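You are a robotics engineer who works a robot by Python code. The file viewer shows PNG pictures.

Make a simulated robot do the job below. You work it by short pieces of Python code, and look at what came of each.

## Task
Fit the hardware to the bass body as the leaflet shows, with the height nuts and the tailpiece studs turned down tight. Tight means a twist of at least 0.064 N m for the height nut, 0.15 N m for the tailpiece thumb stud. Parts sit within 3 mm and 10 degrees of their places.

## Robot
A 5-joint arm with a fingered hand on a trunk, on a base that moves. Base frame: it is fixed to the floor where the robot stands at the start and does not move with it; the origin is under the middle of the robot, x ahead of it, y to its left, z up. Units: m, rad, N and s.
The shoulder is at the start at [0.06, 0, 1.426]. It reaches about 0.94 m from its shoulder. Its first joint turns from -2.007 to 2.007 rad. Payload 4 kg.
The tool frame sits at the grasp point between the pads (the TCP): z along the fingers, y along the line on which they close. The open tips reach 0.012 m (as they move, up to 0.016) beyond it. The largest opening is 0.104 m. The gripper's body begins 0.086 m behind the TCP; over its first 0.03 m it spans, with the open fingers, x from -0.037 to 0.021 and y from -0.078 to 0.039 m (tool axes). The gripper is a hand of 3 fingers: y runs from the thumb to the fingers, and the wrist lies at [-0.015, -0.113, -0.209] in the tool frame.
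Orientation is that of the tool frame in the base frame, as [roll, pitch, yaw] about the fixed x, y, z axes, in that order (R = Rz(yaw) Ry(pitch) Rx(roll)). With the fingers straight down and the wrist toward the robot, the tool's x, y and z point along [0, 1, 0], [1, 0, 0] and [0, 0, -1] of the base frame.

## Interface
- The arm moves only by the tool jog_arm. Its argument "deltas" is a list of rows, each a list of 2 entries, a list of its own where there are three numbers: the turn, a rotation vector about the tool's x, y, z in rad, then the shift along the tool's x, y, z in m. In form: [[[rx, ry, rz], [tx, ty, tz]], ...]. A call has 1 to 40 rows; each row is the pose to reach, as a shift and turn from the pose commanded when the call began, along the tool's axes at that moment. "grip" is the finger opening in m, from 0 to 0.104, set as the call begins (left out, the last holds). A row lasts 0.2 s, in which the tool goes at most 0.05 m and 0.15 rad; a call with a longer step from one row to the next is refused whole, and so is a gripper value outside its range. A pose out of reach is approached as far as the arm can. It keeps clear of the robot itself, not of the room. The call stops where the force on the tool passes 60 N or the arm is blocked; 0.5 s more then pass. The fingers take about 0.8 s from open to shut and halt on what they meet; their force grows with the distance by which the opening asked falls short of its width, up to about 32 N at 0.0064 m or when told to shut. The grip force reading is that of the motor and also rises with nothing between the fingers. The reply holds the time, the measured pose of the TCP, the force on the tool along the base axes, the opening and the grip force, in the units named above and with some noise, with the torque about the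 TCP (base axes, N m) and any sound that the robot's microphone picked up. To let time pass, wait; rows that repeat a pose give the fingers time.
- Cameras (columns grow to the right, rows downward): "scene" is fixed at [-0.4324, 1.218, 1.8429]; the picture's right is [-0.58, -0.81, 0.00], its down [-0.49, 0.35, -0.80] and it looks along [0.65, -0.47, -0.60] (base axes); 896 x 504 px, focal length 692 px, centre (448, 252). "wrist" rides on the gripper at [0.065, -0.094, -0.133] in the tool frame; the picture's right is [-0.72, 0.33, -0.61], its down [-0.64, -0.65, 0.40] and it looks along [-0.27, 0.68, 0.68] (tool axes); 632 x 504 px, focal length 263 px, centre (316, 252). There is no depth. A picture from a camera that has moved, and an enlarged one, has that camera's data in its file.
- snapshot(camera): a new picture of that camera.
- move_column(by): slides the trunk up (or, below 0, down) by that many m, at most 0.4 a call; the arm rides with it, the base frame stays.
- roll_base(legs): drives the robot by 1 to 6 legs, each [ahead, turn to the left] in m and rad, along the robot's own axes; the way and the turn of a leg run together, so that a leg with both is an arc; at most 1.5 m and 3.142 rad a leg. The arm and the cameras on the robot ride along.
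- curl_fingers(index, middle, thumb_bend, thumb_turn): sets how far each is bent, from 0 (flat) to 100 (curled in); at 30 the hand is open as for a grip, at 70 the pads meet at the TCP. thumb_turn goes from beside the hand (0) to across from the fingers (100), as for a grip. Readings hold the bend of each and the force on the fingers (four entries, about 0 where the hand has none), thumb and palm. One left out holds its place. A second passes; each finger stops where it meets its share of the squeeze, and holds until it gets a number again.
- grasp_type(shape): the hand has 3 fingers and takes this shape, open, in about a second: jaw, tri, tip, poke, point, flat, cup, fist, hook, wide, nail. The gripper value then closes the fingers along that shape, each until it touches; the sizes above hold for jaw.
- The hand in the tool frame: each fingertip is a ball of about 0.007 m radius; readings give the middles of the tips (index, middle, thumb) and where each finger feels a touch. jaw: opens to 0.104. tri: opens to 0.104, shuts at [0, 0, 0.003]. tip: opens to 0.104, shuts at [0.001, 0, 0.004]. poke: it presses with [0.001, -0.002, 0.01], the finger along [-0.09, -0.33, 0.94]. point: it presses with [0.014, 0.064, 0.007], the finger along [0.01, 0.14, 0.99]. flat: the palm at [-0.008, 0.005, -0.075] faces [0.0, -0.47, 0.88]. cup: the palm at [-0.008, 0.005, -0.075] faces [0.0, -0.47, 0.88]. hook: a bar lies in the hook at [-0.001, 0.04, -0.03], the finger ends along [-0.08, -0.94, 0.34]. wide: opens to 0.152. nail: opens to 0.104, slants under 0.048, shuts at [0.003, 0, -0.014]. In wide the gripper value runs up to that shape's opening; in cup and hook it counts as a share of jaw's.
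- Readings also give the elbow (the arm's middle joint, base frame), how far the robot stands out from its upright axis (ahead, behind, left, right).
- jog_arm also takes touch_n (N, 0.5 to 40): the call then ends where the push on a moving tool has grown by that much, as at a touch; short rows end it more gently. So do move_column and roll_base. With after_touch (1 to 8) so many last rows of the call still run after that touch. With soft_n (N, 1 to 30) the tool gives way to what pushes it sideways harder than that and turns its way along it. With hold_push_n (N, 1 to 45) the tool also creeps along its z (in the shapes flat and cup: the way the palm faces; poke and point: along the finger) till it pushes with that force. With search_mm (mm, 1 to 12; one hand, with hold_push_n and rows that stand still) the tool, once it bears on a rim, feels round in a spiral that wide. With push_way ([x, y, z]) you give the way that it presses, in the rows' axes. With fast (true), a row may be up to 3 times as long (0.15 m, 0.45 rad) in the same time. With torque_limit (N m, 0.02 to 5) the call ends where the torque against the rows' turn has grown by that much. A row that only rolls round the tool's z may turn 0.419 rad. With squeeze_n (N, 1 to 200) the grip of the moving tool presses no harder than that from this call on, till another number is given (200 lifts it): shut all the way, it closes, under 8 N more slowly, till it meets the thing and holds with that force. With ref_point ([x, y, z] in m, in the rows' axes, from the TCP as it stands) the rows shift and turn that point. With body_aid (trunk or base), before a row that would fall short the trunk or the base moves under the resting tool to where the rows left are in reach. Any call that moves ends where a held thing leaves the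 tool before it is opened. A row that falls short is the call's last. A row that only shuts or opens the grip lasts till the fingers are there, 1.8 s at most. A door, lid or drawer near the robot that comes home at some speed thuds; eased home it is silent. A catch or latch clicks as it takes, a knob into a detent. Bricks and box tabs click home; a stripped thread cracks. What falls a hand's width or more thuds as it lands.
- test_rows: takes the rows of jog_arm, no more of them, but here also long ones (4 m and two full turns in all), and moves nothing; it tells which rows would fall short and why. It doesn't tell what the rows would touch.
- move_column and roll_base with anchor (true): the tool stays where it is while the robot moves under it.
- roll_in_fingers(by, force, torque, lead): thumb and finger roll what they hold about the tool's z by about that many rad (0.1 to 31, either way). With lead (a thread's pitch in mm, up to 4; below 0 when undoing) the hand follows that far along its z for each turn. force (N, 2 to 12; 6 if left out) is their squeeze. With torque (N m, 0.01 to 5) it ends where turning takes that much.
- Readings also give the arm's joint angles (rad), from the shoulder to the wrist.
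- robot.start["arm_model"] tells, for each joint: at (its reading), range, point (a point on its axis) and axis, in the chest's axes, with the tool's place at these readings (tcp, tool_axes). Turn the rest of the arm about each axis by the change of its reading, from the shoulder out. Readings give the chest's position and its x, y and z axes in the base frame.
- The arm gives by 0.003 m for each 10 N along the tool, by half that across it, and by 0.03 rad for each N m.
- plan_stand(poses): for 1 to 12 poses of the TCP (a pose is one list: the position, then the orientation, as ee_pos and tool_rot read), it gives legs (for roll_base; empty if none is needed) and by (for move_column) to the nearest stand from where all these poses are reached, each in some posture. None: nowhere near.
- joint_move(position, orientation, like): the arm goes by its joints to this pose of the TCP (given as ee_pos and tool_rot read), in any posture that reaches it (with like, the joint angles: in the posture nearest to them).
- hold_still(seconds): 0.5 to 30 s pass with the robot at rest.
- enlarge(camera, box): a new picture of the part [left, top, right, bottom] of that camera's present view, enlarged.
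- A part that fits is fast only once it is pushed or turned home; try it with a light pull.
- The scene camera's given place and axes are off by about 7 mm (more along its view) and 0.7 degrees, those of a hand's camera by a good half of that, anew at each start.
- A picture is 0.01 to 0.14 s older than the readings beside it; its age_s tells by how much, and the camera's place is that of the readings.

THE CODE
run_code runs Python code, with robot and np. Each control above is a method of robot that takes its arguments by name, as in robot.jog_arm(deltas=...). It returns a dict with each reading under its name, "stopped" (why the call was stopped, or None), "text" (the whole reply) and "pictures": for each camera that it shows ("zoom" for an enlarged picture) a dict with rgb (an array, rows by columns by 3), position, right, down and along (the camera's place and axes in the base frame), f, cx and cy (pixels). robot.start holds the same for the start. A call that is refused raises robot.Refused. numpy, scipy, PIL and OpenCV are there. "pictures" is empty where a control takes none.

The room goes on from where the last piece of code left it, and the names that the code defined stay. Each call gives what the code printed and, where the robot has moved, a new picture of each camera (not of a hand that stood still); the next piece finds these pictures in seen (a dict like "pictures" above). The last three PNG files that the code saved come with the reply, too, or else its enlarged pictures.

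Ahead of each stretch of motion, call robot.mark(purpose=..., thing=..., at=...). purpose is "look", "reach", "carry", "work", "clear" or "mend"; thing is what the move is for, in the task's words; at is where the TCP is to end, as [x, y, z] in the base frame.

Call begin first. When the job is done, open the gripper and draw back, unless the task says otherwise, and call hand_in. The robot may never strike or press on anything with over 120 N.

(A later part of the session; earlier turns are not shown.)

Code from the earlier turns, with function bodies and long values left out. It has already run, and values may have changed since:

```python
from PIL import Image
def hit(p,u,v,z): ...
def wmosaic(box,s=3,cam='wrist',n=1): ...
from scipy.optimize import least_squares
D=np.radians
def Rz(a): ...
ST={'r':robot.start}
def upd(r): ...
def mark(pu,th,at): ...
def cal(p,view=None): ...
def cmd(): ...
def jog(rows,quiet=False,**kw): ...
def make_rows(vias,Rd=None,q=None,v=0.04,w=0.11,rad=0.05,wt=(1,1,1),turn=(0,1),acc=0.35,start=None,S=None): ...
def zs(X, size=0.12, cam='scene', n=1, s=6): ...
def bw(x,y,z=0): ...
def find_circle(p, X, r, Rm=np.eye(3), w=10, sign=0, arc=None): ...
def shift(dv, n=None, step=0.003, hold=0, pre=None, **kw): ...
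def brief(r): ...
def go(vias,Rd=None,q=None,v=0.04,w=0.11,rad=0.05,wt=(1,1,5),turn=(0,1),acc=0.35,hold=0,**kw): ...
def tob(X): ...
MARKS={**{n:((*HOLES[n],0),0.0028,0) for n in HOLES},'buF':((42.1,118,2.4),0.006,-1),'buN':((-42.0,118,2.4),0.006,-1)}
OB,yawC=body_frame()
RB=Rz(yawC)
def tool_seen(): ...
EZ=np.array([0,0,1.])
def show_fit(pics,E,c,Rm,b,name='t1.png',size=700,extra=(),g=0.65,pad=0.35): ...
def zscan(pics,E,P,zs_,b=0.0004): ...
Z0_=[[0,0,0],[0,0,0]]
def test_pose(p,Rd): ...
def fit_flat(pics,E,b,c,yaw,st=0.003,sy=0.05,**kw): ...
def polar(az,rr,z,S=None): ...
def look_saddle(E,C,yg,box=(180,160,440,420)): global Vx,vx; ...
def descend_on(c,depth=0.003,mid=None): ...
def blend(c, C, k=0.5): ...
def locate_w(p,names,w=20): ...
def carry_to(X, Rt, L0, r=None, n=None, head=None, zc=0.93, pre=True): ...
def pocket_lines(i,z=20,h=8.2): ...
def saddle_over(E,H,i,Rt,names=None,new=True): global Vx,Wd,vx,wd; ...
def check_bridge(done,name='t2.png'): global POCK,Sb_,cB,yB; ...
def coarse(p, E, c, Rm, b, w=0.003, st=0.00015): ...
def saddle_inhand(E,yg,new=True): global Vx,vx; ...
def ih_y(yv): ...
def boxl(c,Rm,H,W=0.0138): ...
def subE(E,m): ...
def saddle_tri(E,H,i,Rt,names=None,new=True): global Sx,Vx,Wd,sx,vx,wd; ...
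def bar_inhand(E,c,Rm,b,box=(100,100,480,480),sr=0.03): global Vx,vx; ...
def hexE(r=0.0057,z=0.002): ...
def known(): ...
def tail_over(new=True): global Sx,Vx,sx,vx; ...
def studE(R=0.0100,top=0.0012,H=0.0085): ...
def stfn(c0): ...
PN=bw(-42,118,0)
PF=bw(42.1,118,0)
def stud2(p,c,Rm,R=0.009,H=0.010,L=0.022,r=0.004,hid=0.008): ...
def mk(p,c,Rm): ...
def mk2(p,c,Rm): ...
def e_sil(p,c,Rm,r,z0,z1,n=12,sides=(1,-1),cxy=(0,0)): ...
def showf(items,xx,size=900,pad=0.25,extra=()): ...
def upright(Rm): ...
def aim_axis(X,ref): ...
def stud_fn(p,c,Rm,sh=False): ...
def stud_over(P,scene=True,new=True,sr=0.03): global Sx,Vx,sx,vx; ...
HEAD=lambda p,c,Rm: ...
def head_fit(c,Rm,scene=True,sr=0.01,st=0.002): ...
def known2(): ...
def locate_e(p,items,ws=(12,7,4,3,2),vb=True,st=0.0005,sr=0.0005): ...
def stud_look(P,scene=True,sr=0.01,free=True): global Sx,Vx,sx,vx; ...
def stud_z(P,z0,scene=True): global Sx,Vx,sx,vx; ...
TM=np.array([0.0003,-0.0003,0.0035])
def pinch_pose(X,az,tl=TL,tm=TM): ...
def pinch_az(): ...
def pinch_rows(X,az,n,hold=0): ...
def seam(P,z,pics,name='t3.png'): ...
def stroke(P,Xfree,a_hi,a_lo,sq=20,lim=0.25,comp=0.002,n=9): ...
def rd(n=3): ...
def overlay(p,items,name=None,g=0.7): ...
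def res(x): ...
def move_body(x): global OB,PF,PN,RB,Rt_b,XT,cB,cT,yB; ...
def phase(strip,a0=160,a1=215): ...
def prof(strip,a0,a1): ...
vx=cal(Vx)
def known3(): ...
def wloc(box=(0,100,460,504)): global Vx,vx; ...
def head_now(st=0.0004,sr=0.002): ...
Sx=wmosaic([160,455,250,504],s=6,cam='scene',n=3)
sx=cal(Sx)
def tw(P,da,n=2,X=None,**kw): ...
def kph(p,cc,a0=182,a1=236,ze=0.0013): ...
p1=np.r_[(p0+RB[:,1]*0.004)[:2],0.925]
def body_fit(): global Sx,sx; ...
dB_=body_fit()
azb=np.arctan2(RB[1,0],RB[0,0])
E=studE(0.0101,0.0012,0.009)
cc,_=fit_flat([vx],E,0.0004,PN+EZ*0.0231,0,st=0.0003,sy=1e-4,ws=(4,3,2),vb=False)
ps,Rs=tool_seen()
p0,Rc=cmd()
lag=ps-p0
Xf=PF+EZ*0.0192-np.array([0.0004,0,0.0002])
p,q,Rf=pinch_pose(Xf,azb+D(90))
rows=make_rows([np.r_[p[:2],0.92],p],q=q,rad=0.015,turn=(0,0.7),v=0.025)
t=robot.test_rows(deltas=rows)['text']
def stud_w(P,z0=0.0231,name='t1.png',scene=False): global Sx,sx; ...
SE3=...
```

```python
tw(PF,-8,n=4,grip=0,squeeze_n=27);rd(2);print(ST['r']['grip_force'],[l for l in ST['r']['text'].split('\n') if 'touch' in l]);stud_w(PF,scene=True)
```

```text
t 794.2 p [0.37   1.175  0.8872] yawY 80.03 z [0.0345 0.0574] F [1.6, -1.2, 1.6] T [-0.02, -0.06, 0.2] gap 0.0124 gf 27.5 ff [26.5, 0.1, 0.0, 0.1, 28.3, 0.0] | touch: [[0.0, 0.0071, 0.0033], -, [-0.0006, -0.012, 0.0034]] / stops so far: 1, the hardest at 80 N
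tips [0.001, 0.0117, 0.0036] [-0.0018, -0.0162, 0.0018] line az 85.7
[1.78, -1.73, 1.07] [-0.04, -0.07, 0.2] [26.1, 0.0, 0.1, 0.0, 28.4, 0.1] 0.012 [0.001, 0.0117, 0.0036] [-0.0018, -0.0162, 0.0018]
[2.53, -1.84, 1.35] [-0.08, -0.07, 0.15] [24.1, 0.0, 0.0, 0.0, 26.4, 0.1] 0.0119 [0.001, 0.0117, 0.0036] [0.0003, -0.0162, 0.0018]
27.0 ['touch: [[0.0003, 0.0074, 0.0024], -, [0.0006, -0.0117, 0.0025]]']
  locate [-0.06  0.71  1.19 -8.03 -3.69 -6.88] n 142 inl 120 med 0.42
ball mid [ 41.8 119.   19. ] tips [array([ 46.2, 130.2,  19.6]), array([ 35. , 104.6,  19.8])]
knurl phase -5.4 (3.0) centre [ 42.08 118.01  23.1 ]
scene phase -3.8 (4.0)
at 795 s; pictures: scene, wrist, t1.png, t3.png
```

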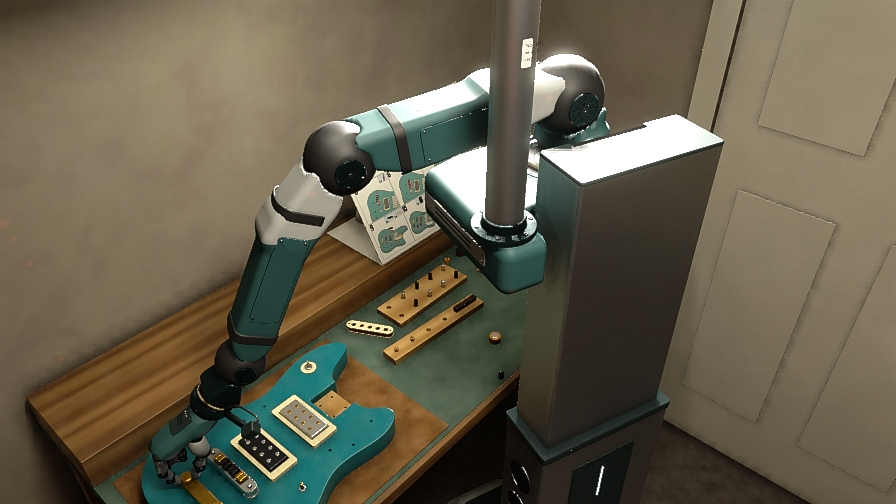

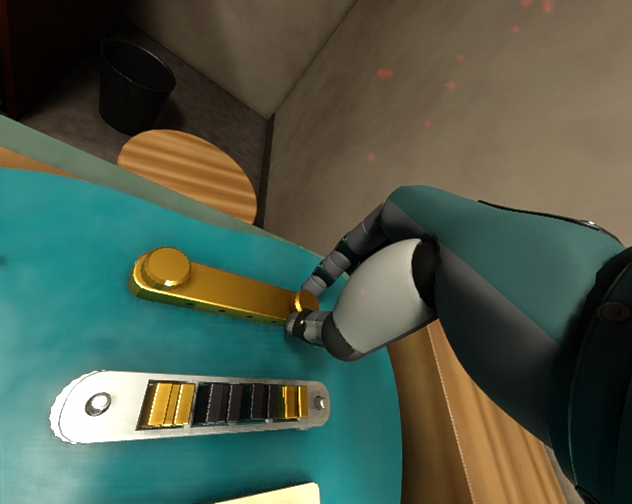

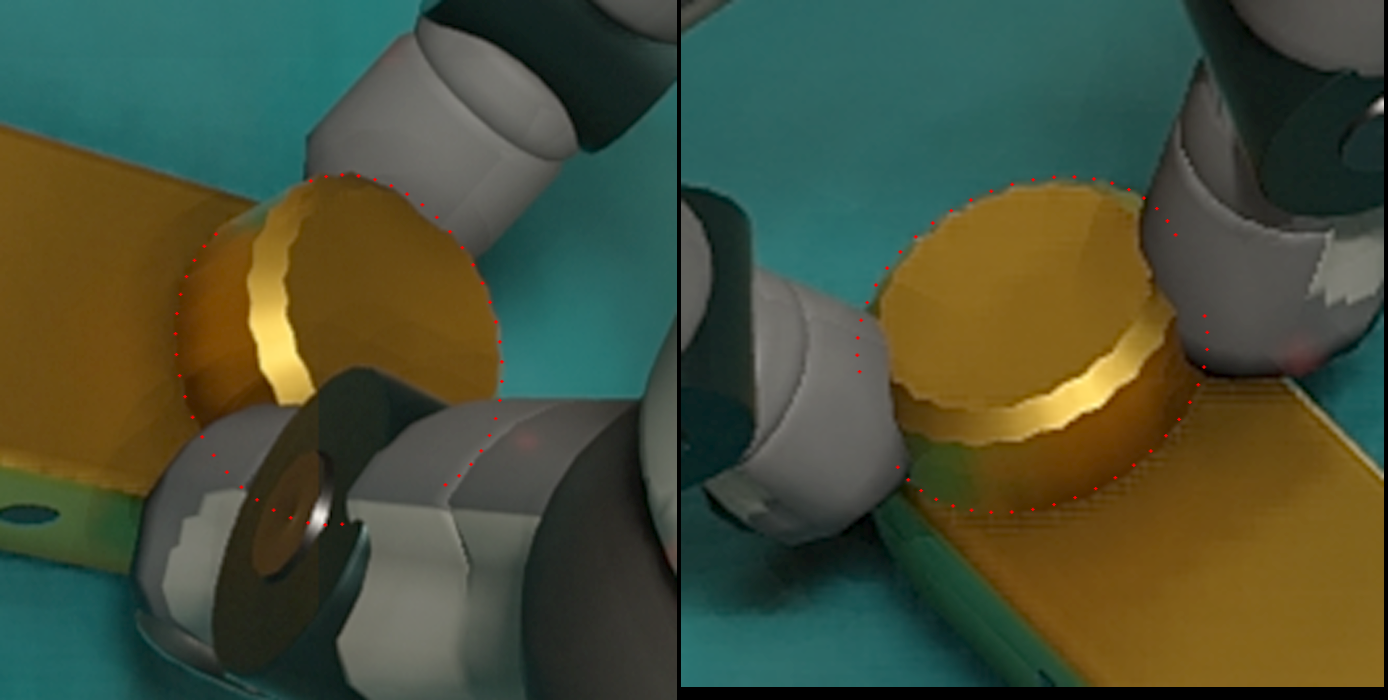

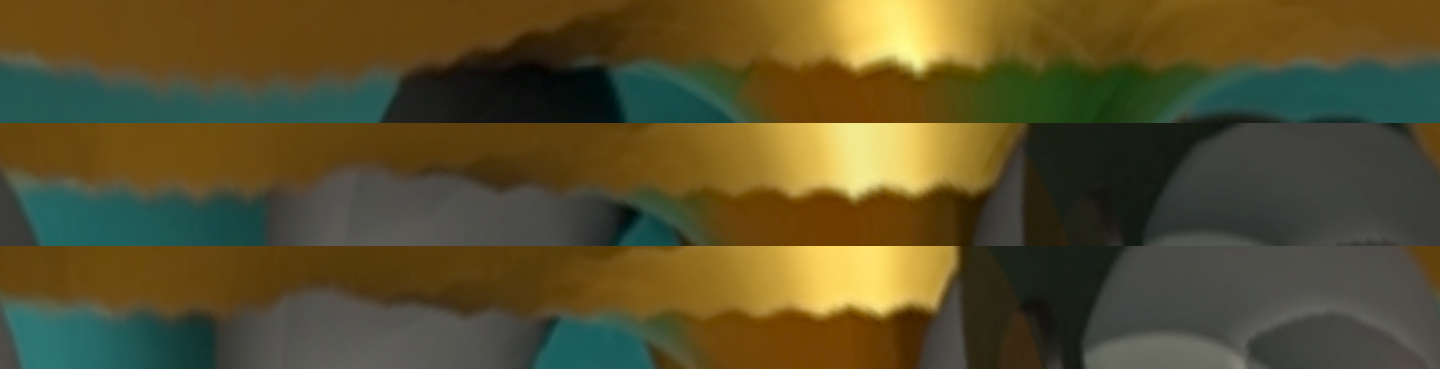

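```python
jog([Z0_],grip=0.028,squeeze_n=200)
stud_w(PF,scene=True)
p0,Rc=cmd()
Xn=PN+EZ*0.0191+RB@np.array([0.0004,0.0018,0])
p,q,Rf=pinch_pose(Xn,azb+D(96))
mark('mend','tailpiece thumb stud',p)
rows=make_rows([np.r_[p0[:2],0.908],np.r_[p[:2],0.908],p],q=q,rad=0.008,turn=(0.15,0.75),v=0.022);t=robot.test_rows(deltas=rows)['text'];print(len(rows),t)
if t.startswith('every'):
    jog(rows);SE3=[];stud_w(PN)
```

```text
t 796.5 p [0.3698 1.1732 0.887 ] yawY 79.72 z [0.0301 0.0591] F [-1.3, 0.1, -0.3] T [-0.01, -0.01, -0.04] gap 0.0306 gf 0.2 ff [0.0, 0.1, 0.1, 0.0, 0.1, 0.0] | mean force: [0.97, -0.54, 0.27] / stops so far: 1, the hardest at 80 N
  locate [ 0.43  0.8   1.33 -8.8  -3.31 -7.84] n 150 inl 124 med 0.46
ball mid [ 42.2 119.2  18.8] tips [array([ 50.6, 139.7,  19.5]), array([33.3, 99.1, 18.3])]
knurl phase -5.9 (4.1) centre [ 42.   118.11  23.1 ]
scene phase -6.1 (4.0)
11 every row is in reach
fingertips at the last pose, as now bent (base frame): [[0.281, 1.174, 0.884], [0.281, 1.144, 0.937], [0.299, 1.134, 0.883]]
t 799.1 p [0.2888 1.1537 0.8863] yawY 112.81 z [0.3315 0.1965] F [-0.2, 0.8, -0.6] T [0.0, -0.03, 0.0] gap 0.0309 gf 0.0 ff [0.0, 0.0, 0.0, 0.0, 0.0, 0.0] | stops so far: 1, the hardest at 80 N
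  locate [-0.09  1.61  0.56 -4.09 -5.73 -6.74] n 182 inl 154 med 0.46
ball mid [-40.5 119.4  18.9] tips [array([-44.4, 141.3,  19.1]), array([-37.3,  97.6,  18.6])]
knurl phase -0.9 (4.2) centre [-41.85 118.33  23.1 ]
at 799 s; pictures: scene, wrist, t1.png, t3.png
```

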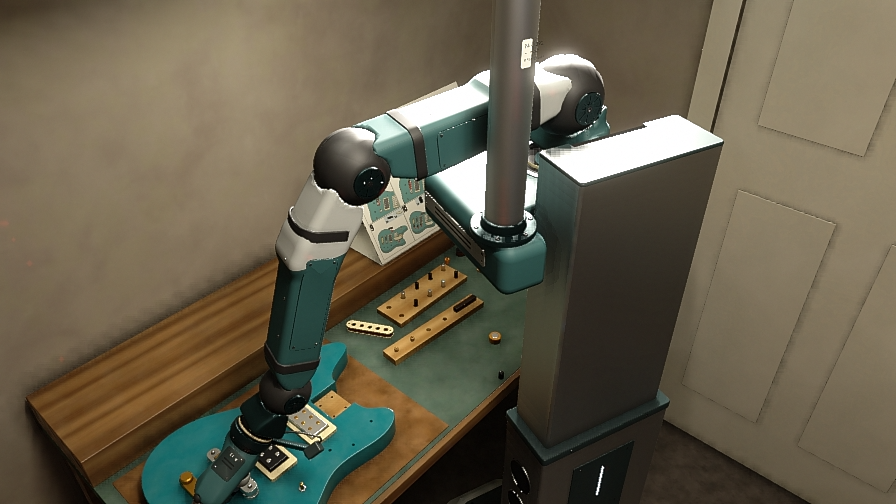

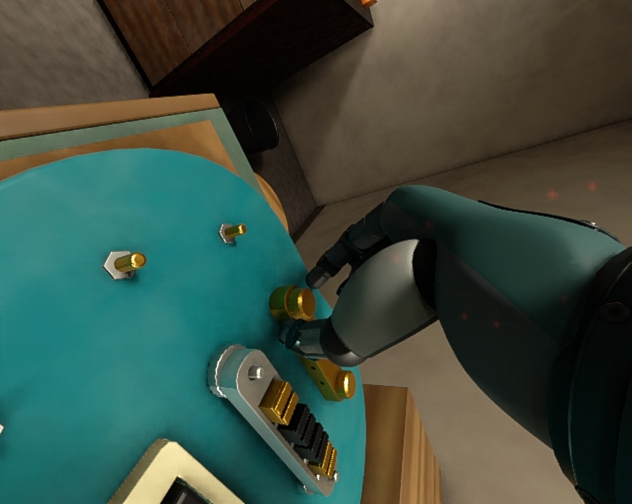

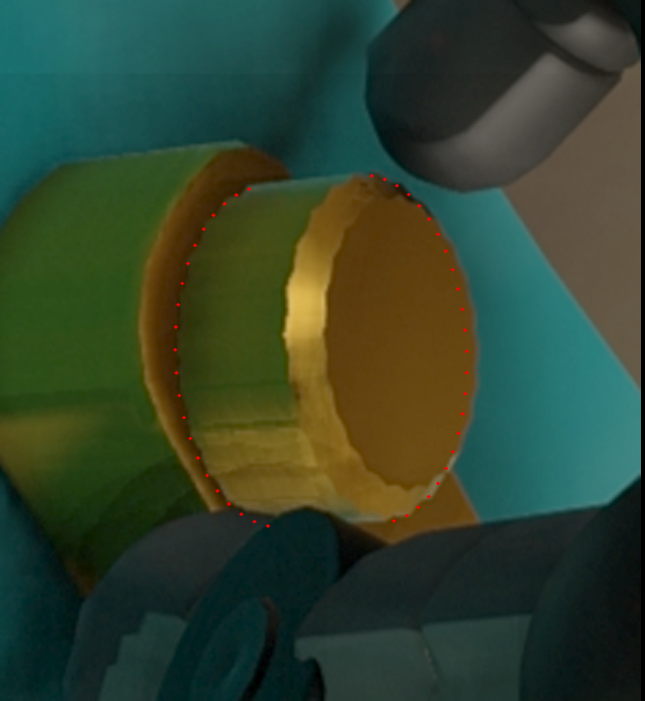

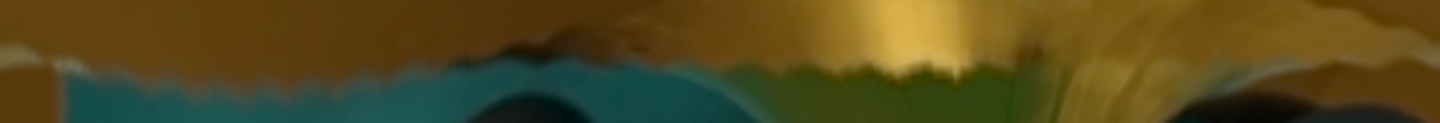

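```python
shift(RB@np.array([-0.0008,0,0]),n=1,hold=3,grip=0,squeeze_n=26)
tw(PN,-19,n=6);rd(2);print(ST['r']['grip_force'],[l for l in ST['r']['text'].split('\n') if 'touch' in l]);stud_w(PN)
```

```text
t 800.4 p [0.2887 1.1549 0.8884] yawY 112.75 z [0.3317 0.1961] F [0.5, 2.1, 0.2] T [0.01, 0.01, 0.01] gap 0.0171 gf 24.1 ff [13.0, 0.1, 0.0, 0.1, 11.5, 0.1] | mean force: [-0.07, 0.49, 0.02] / touch: [[0.0011, 0.0074, 0.0029], -, [0.0013, -0.013, 0.0027]] / stops so far: 1, the hardest at 80 N
t 802.0 p [0.2897 1.1544 0.8857] yawY 92.91 z [0.1005 0.073 ] F [1.4, 3.1, 0.1] T [0.05, -0.02, 0.04] gap 0.0138 gf 26.3 ff [24.7, 0.0, 0.0, 0.0, 21.4, 0.0] | touch: [[0.001, 0.0066, 0.003], -, [0.0004, -0.0119, 0.002]] / stops so far: 1, the hardest at 80 N
tips [0.0016, 0.0103, 0.0039] [-0.002, -0.017, 0.0024] line az 100.0
[2.03, 3.13, -0.15] [0.01, -0.05, 0.0] [24.5, 0.0, 0.1, 0.0, 21.4, 0.0] 0.0138 [0.0016, 0.0103, 0.0039] [-0.0011, -0.0165, 0.0012]
[1.78, 3.27, -0.04] [0.02, -0.09, 0.02] [24.4, 0.0, 0.0, 0.0, 21.3, 0.0] 0.0139 [0.0016, 0.0103, 0.0039] [-0.0011, -0.0165, 0.0012]
25.8 ['touch: [[0.0005, 0.0063, 0.003], -, [0.0006, -0.012, 0.0015]]']
  locate [-0.48  2.23  0.44 -9.47 -6.98 -7.02] n 174 inl 139 med 0.51
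ball mid [-40.  119.8  18.4] tips [array([-39. , 130.4,  18.5]), array([-42.3, 103.6,  19.9])]
knurl phase -2.3 (4.0) centre [-41.89 118.36  23.1 ]
at 803 s; pictures: scene, wrist, t1.png, t3.png
```

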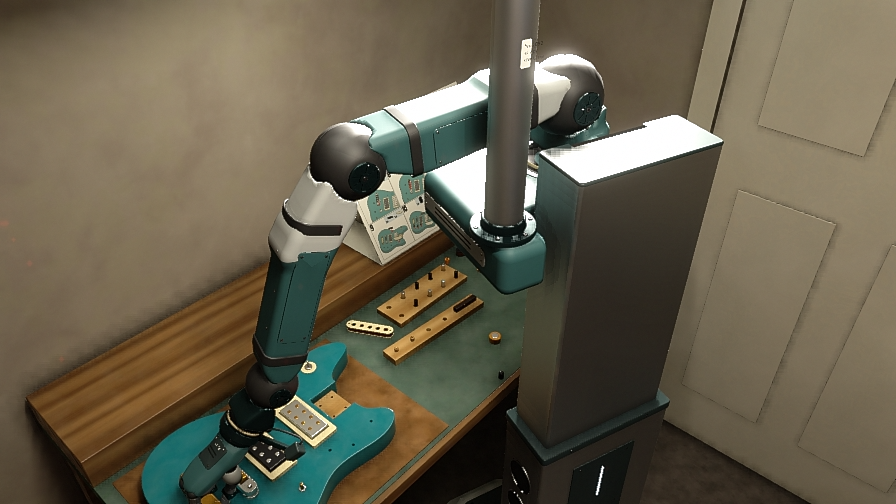

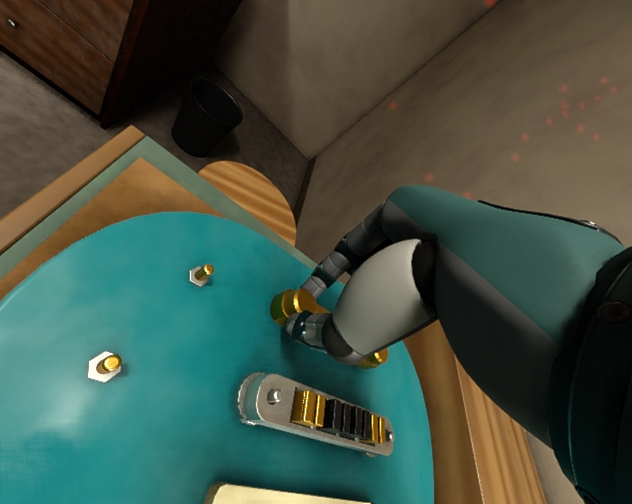

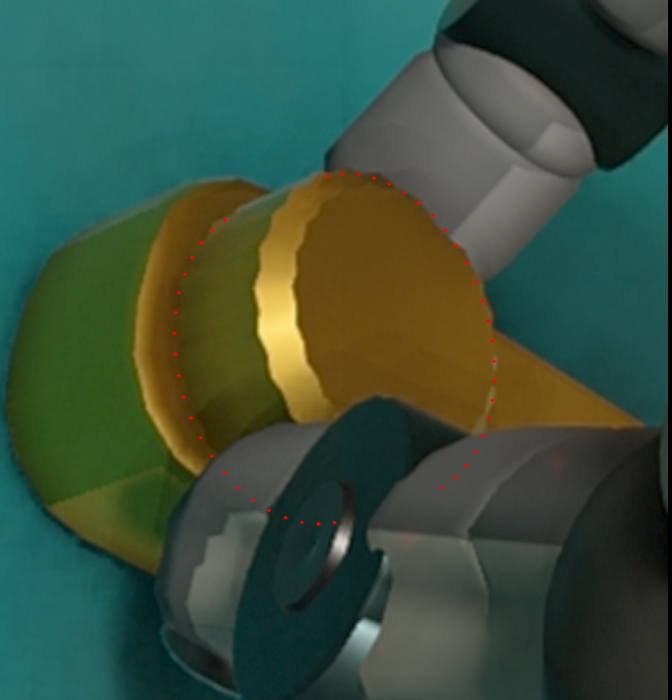

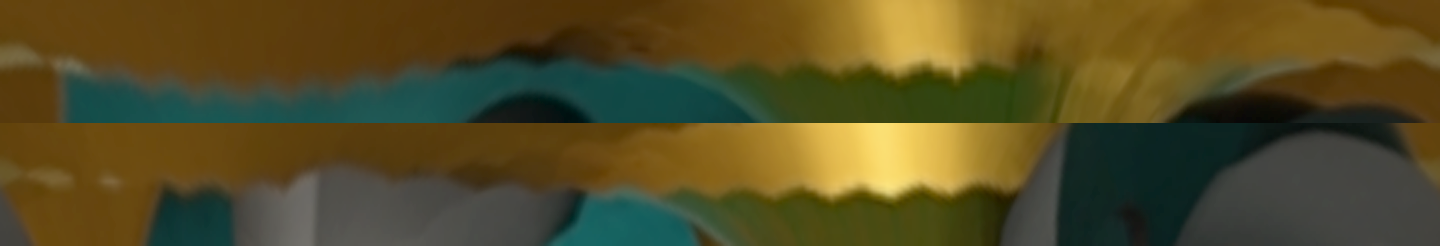

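```python
jog([Z0_],grip=0.026,squeeze_n=200,quiet=True)
p0,Rc=cmd();X=p0+Rc@TM+RB@np.array([-0.0009,-0.0006,0.0018])
jog(pinch_rows(X,azb+D(71.5),2))
stud_w(PN);z,_=zscan([vx],studE(0.0101,0.0012,0.009),PN,np.arange(0.022,0.026,0.00005));print('top',z)
r=upd(robot.roll_in_fingers(by=3.0,force=12,lead=0.1));brief(r)
stud_w(PN);z,_=zscan([vx],studE(0.0101,0.0012,0.009),PN,np.arange(0.022,0.026,0.00005));print('top',z)
```

```text
t 805.2 p [0.2904 1.1539 0.8885] yawY 87.09 z [0.0305 0.067 ] F [-0.3, 0.4, -0.2] T [-0.02, 0.0, -0.04] gap 0.0274 gf 0.0 ff [0.0, 0.0, 0.0, 0.1, 0.0, 0.0] | stops so far: 1, the hardest at 80 N
  locate [ 0.36  2.19 -0.34 -6.42 -5.87 -7.3 ] n 165 inl 135 med 0.48
ball mid [-41.1 118.9  20.2] tips [array([-35.1, 137.4,  20.8]), array([-47.7,  98.9,  20.3])]
knurl phase -2.3 (3.9) centre [-42.01 118.42  23.1 ]
top 0.023350000000000037
t 818.5 p [0.2893 1.1523 0.8887] yawY 87.14 z [0.0284 0.0672] F [1.0, 0.7, -0.1] T [0.01, 0.01, -0.05] gap 0.0138 gf 12.2 ff [11.8, 0.1, 0.1, 0.0, 10.9, 0.0] STOPPED: the wrist has no room to roll | mean force: [0.97, 1.0, 0.0] / touch: [[0.0022, 0.0089, 0.0035], -, [0.0009, -0.0109, 0.0028]] / stops so far: 1, the hardest at 80 N / fingers rolled: 0.873 / strokes: 2 / stopped: the wrist has no room to roll
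  locate [-0.87  1.56 -0.11 -8.5  -7.35 -6.28] n 166 inl 144 med 0.43
ball mid [-42.  119.   20.2] tips [array([-39.4, 132.6,  20.1]), array([-47. , 104.2,  19.2])]
knurl phase 3.8 (4.3) centre [-41.98 118.2   23.1 ]
top 0.023250000000000035
at 819 s; pictures: scene, wrist, t1.png, t3.png
```

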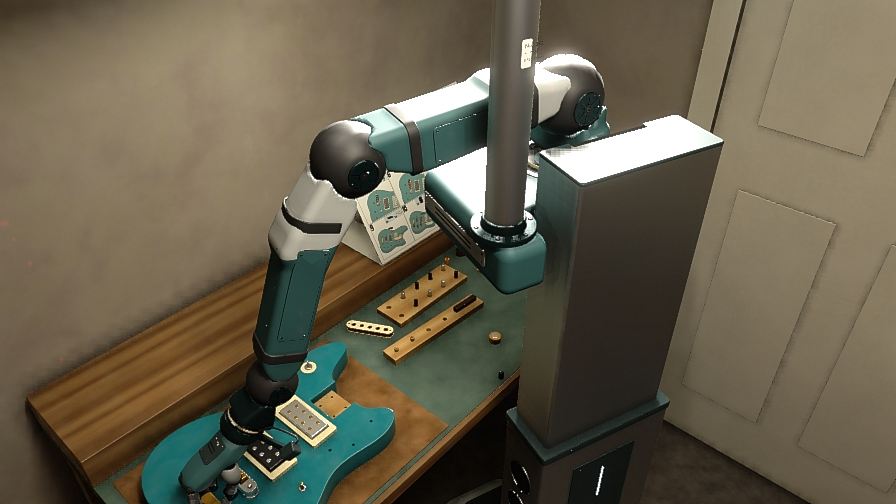

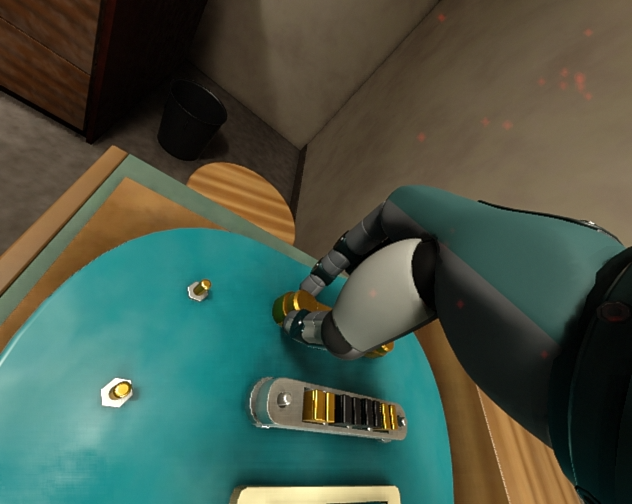

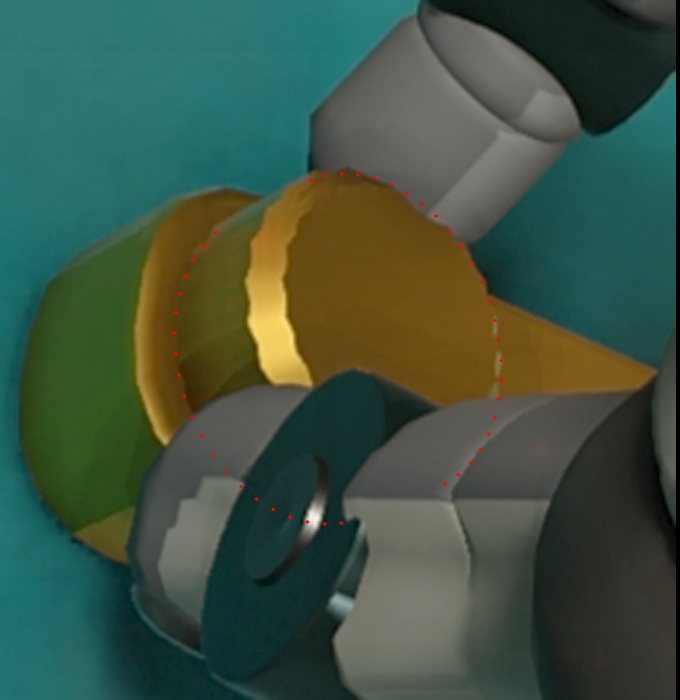

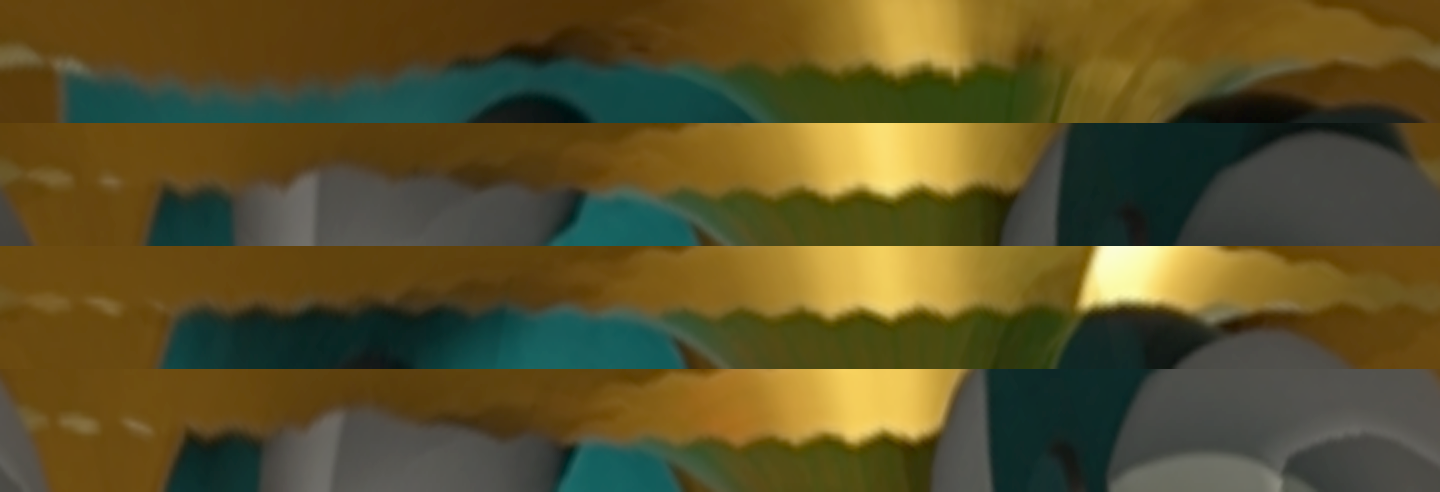

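```python
ps,Rs=tool_seen();p0,Rc=cmd();Xc=p0+Rc@TM;Xs=ps+Rs@TM
X=Xc+(PN+EZ*0.0192+RB@np.array([-0.0012,0.0012,0])-Xs)+np.array([0.0004,0.0004,0])
jog([Z0_],grip=0.027,squeeze_n=200,quiet=True)
jog(pinch_rows(X,azb+D(97),6));stud_w(PN)
```

```text
t 821.4 p [0.2873 1.153  0.8879] yawY 113.92 z [0.3428 0.2096] F [0.6, -0.3, 0.2] T [-0.04, -0.01, 0.0] gap 0.0294 gf 0.1 ff [0.0, 0.0, 0.0, 0.1, 0.0, 0.1] | stops so far: 1, the hardest at 80 N
  locate [ 0.58 -0.47 -0.06 -1.33  3.23 -7.88] n 170 inl 139 med 0.53
ball mid [-43.8 118.1  19.4] tips [array([-46.6, 139.7,  20.2]), array([-40.4,  97.2,  18.6])]
knurl phase 5.4 (5.0) centre [-41.96 118.12  23.1 ]
at 821 s; pictures: scene, wrist, t1.png, t3.png
```

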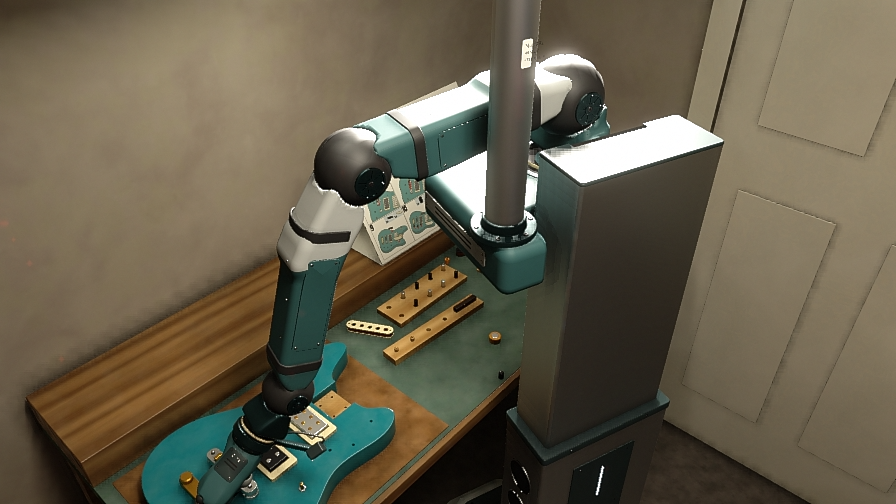

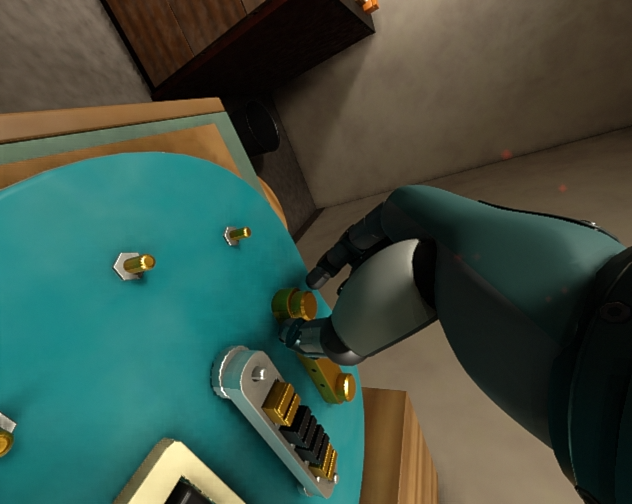

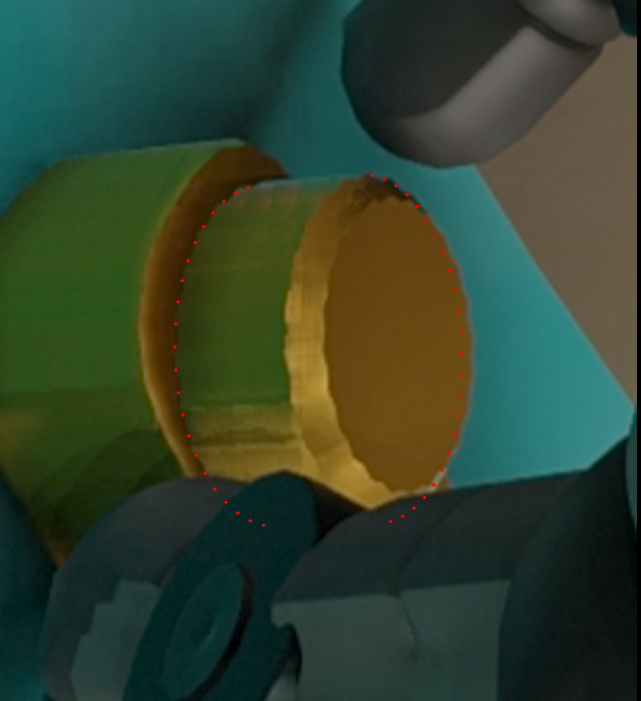

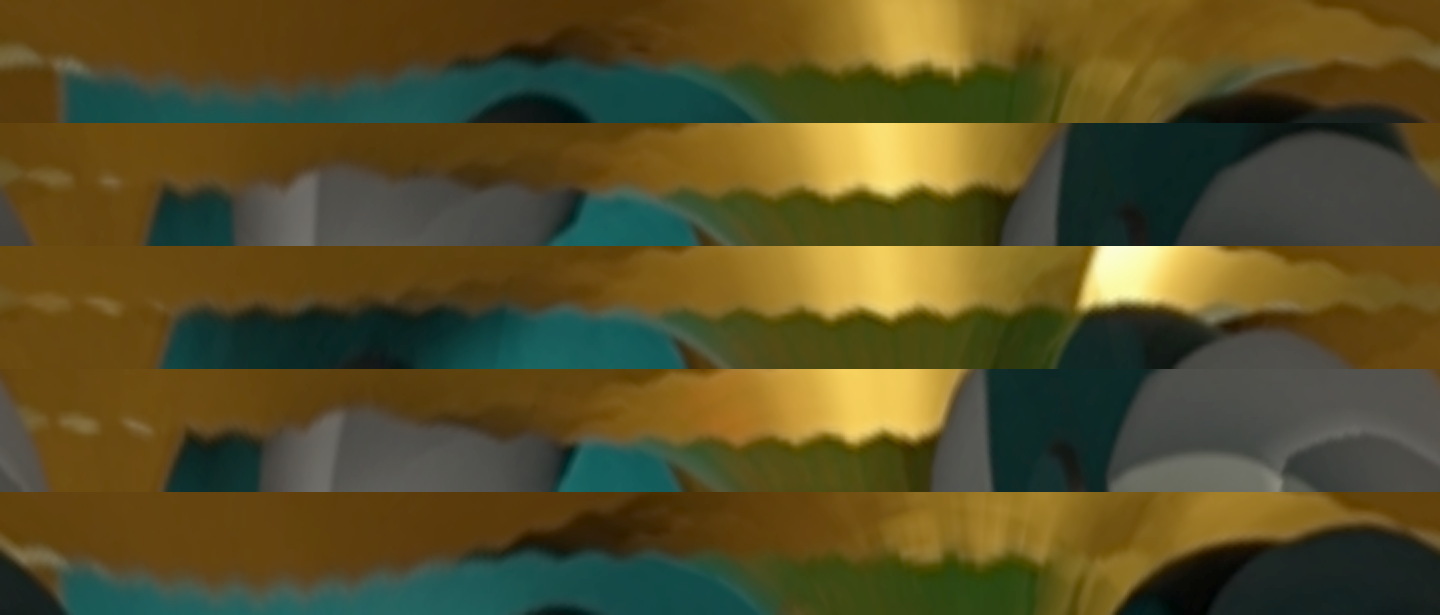

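```python
shift(RB@np.array([0.0012,0.0005,-0.0003]),n=1,hold=4,grip=0,squeeze_n=26)
tw(PN,-19,n=6);rd(2);print(ST['r']['grip_force'],[l for l in ST['r']['text'].split('\n') if 'touch' in l]);stud_w(PN)
```

```text
t 822.8 p [0.2884 1.1539 0.8869] yawY 113.66 z [0.3443 0.2092] F [0.1, 0.7, 0.5] T [-0.02, 0.0, 0.0] gap 0.0148 gf 26.1 ff [25.3, 0.1, 0.0, 0.0, 24.9, 0.0] | mean force: [0.06, 0.33, 0.25] / touch: [[0.0004, 0.0074, 0.003], -, [-0.0006, -0.0125, 0.003]] / stops so far: 1, the hardest at 80 N
t 824.6 p [0.2882 1.1544 0.8869] yawY 93.88 z [0.1085 0.0702] F [-1.5, 0.3, -0.4] T [0.0, -0.06, 0.09] gap 0.0121 gf 26.4 ff [26.2, 0.0, 0.0, 0.0, 25.0, 0.0] | touch: [[0.0008, 0.0065, 0.0026], -, [-0.0029, -0.0117, 0.0021]] / stops so far: 1, the hardest at 80 N
tips [0.0016, 0.0117, 0.0027] [-0.0037, -0.016, 0.0027] line az 104.7
[-0.73, 0.53, -0.62] [0.01, -0.05, 0.12] [26.1, 0.1, 0.0, 0.0, 25.3, 0.1] 0.0122 [0.0016, 0.0117, 0.0027] [-0.0037, -0.016, 0.0027]
[0.63, 0.69, -0.52] [0.01, -0.06, 0.14] [26.2, 0.0, 0.1, 0.0, 25.5, 0.0] 0.0119 [0.0016, 0.0117, 0.0027] [-0.0033, -0.0171, 0.0025]
25.4 ['touch: [[0.0014, 0.0074, 0.003], -, [-0.002, -0.0119, 0.0036]]']
  locate [-0.17  1.84 -0.65 -9.92 -6.23 -7.22] n 183 inl 149 med 0.52
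ball mid [-42.9 120.4  18.4] tips [array([-42. , 132.4,  19.7]), array([-42.6, 103.2,  18.9])]
knurl phase 3.6 (4.0) centre [-42.02 118.27  23.1 ]
at 826 s; pictures: scene, wrist, t1.png, t3.png
```

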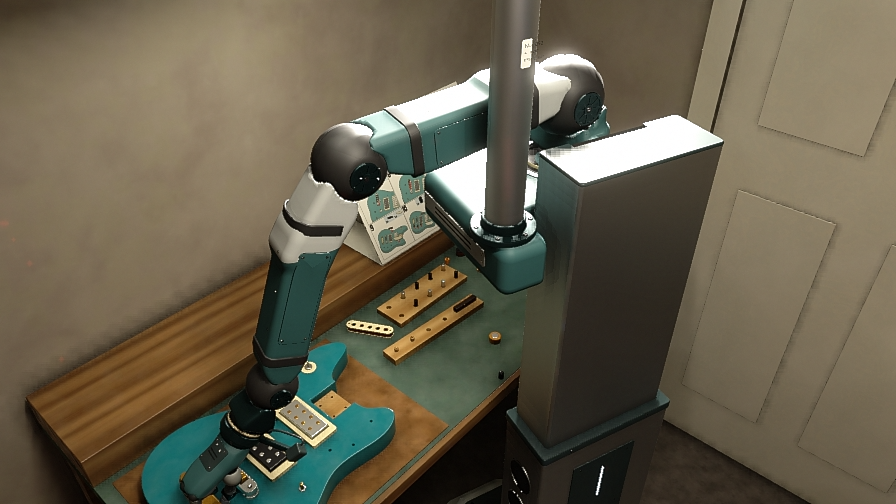

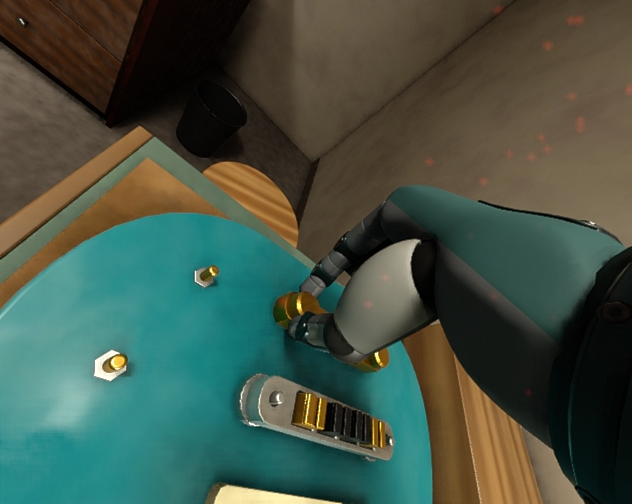

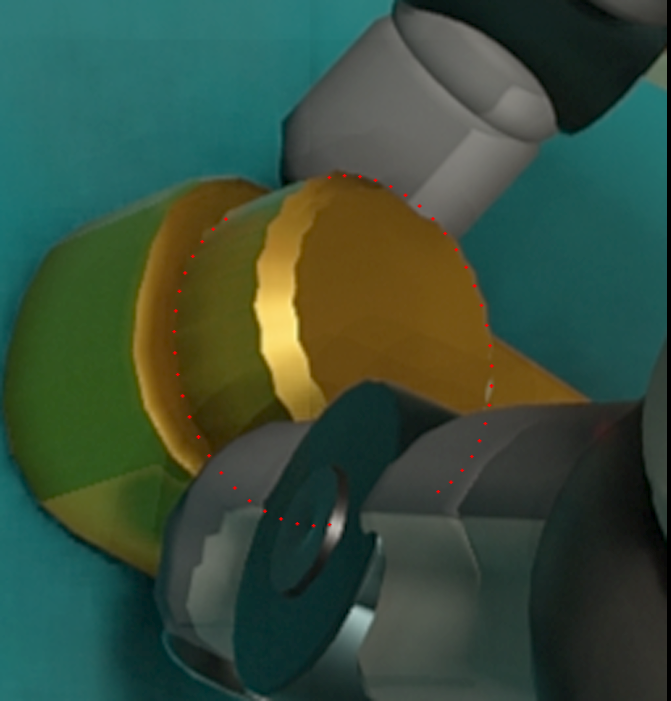

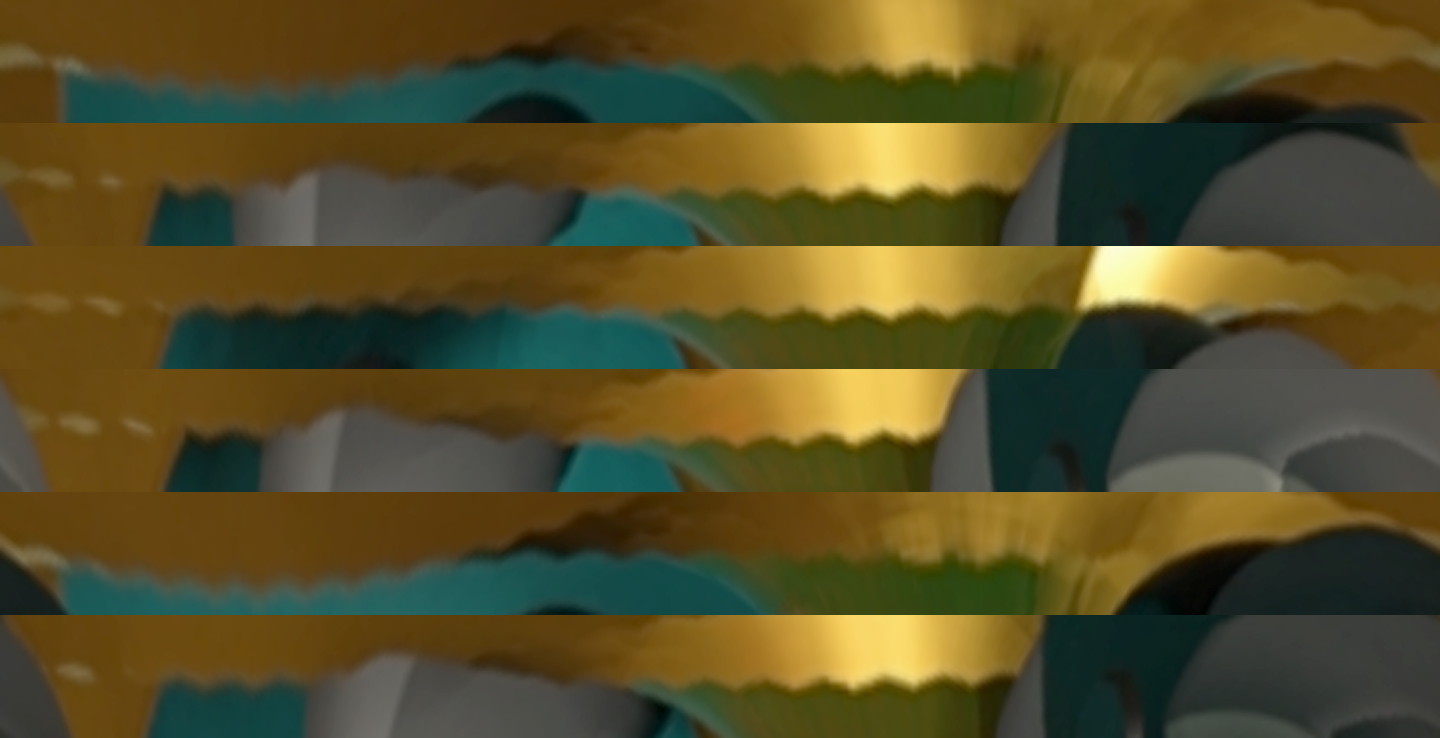

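```python
tw(PN,-7,n=4,grip=0,squeeze_n=27);rd(2);print(ST['r']['grip_force'],[l for l in ST['r']['text'].split('\n') if 'touch' in l]);stud_w(PN)
```

```text
t 826.9 p [0.2875 1.1602 0.8878] yawY 86.48 z [0.0197 0.0744] F [-5.9, 12.7, -1.8] T [0.03, 0.03, 0.0] gap 0.0110 gf 26.7 ff [16.1, 0.0, 0.0, 0.0, 0.0, 0.0] | touch: [[0.0018, 0.0025, 0.0004], -, -] / stops so far: 1, the hardest at 80 N
tips [0.0017, 0.0018, 0.0011] [0.0125, 0.0104, -0.0082] line az -39.3
[-5.13, 13.05, 2.2] [0.05, -0.01, -0.03] [23.7, 0.0, 0.0, 0.0, 0.0, 0.1] 0.0058 [0.0019, 0.0005, 0.001] [0.0118, 0.0084, -0.0053]
[-3.97, 10.2, 4.67] [0.04, 0.05, 0.0] [23.3, 0.0, 0.1, 0.1, 0.0, 0.1] 0.0045 [0.0019, 0.0022, 0.0019] [0.0121, 0.0056, -0.005]
4.8 ['touch: [[0.0041, 0.0023, 0.0006], -, -]']
  locate [-0.73  0.56  0.62  1.6  -0.23 -0.4 ] n 175 inl 144 med 0.48
ball mid [-42.1 124.9  23.7] tips [array([-42.9, 127.7,  25.5]), array([-51.8, 133.6,  32.5])]
knurl phase -0.8 (4.3) centre [-41.95 118.09  23.1 ]
at 828 s; pictures: scene, wrist, t1.png, t3.png
```

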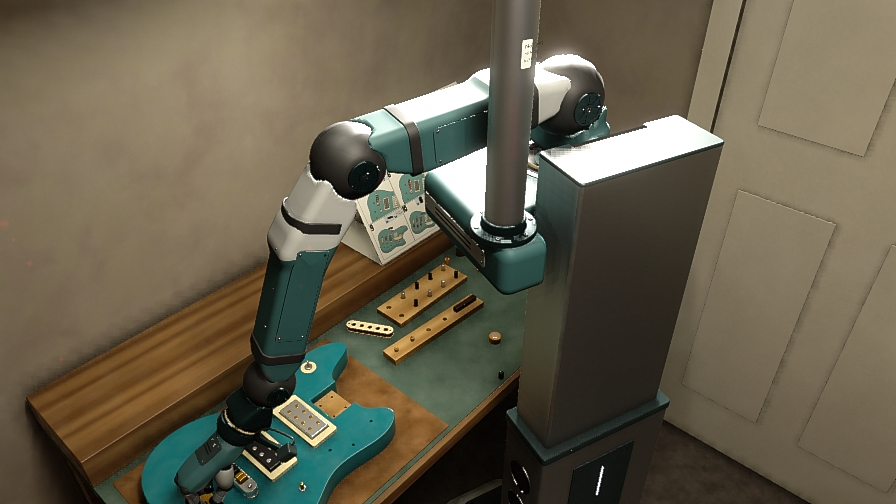

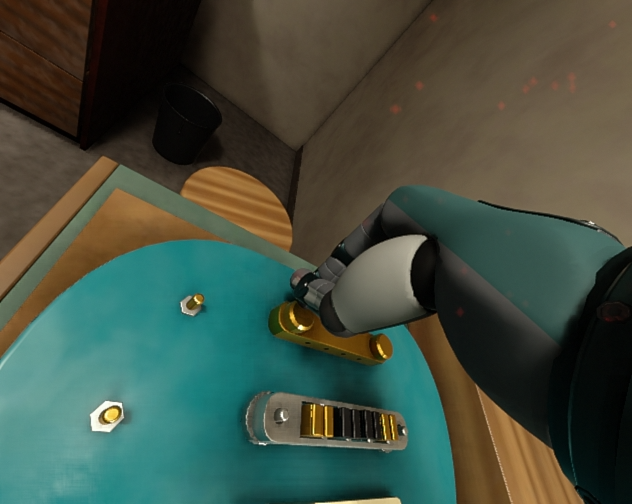

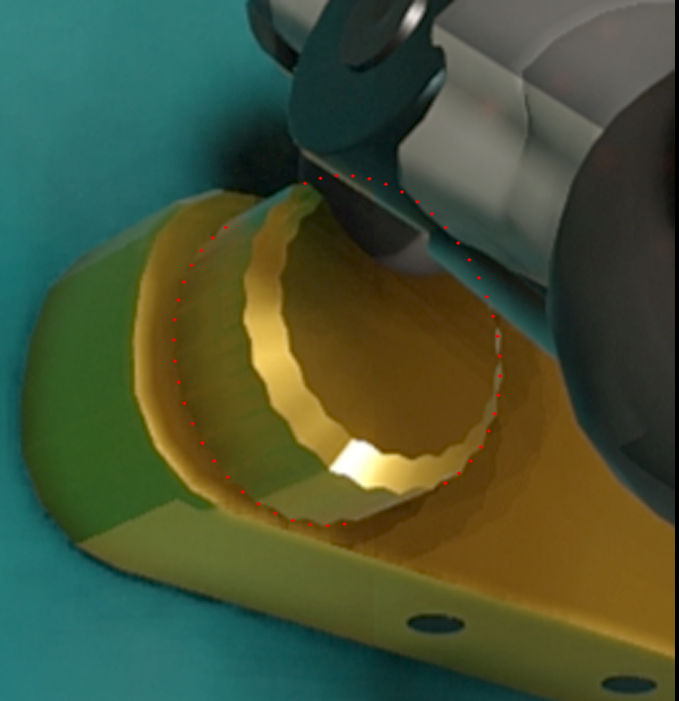

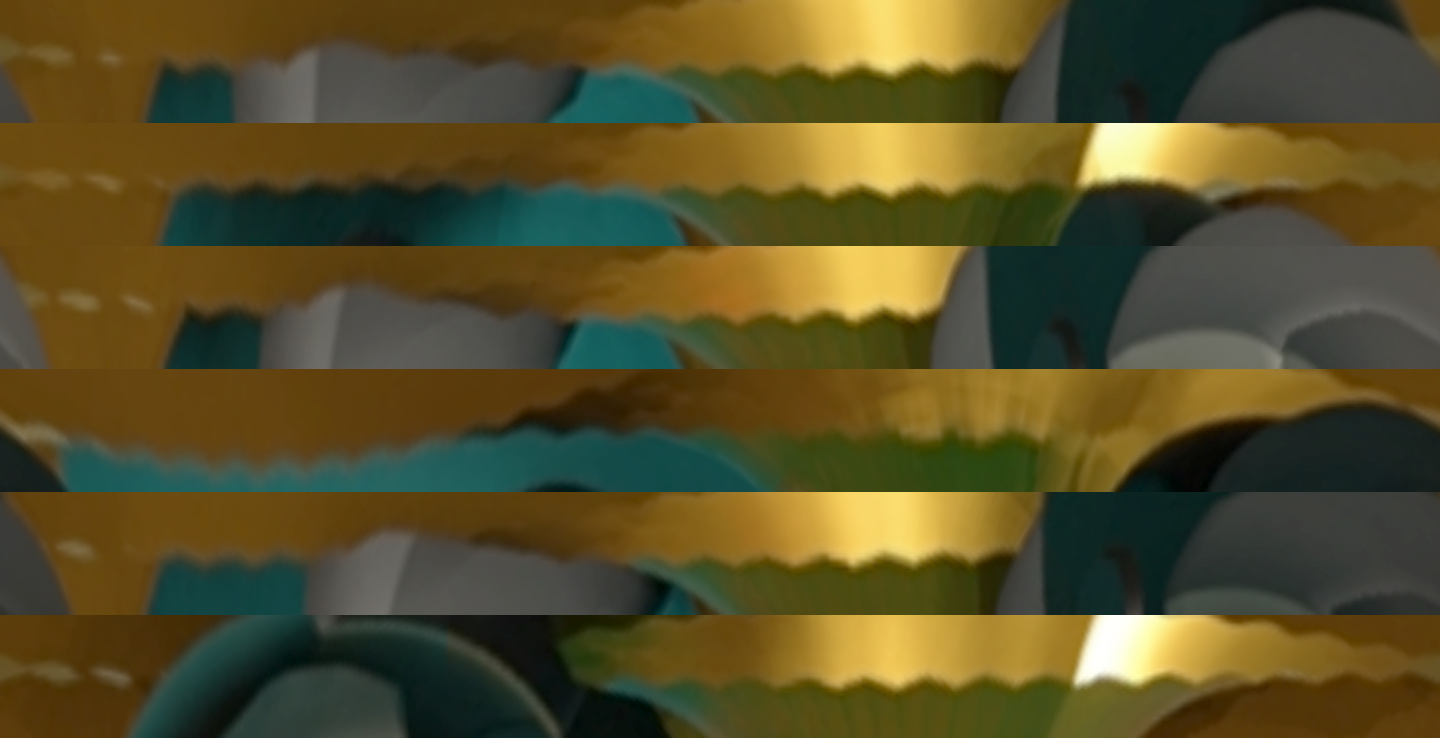

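```python
p0,Rc=cmd();ps,Rs=tool_seen();print(tob(p0),tob(ps))
mark('mend','tailpiece thumb stud',p0+EZ*0.03)
go([p0+RB[:,1]*0.006+EZ*0.008,p0+RB[:,1]*0.004+EZ*0.03],v=0.008,rad=0.003)
jog([Z0_]*2,grip=0.028,squeeze_n=200);print(ST['r']['fingertips'])
stud_w(PN)
```

```text
[-42.5008 119.989   23.0335] [-41.8401 124.8816  27.2417]
t 828.6 p [0.2874 1.159  0.893 ] yawY 86.17 z [0.0152 0.0777] F [-1.5, 3.1, 1.9] T [-0.02, 0.06, 0.0] gap 0.0032 gf 4.4 ff [0.0, 0.1, 0.1, 0.0, 0.0, 0.1] STOPPED: stopped in row 1: the held thing left the tool; the commanded pose is now the measured one | stops so far: 1, the hardest at 80 N / stopped in row 1: the held thing left the tool; the commanded pose is now the measured one
t 830.3 p [0.2877 1.157  0.8915] yawY 86.30 z [0.0179 0.0745] F [0.8, -1.0, -0.5] T [-0.02, 0.01, -0.03] gap 0.0314 gf 0.0 ff [0.0, 0.0, 0.0, 0.0, 0.6, 0.0] | mean force: [-3.62, 4.21, 2.62] / touch: [-, -, [-0.0004, -0.0157, 0.0025]] / stops so far: 1, the hardest at 80 N
[[0.0005, 0.0204, 0.0044], [-0.0089, -0.0033, -0.0472], [-0.0015, -0.0236, 0.0024]]
  locate [-0.69 -1.73 -0.22 -0.75 -1.92 -2.55] n 125 inl 100 med 0.48
ball mid [-42.1 123.   24. ] tips [array([-35.8, 142.7,  24.7]), array([-47.7, 100.3,  23.3])]
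knurl phase -2.3 (4.2) centre [-41.78 118.37  23.1 ]
at 830 s; pictures: scene, wrist, t1.png, t3.png
```

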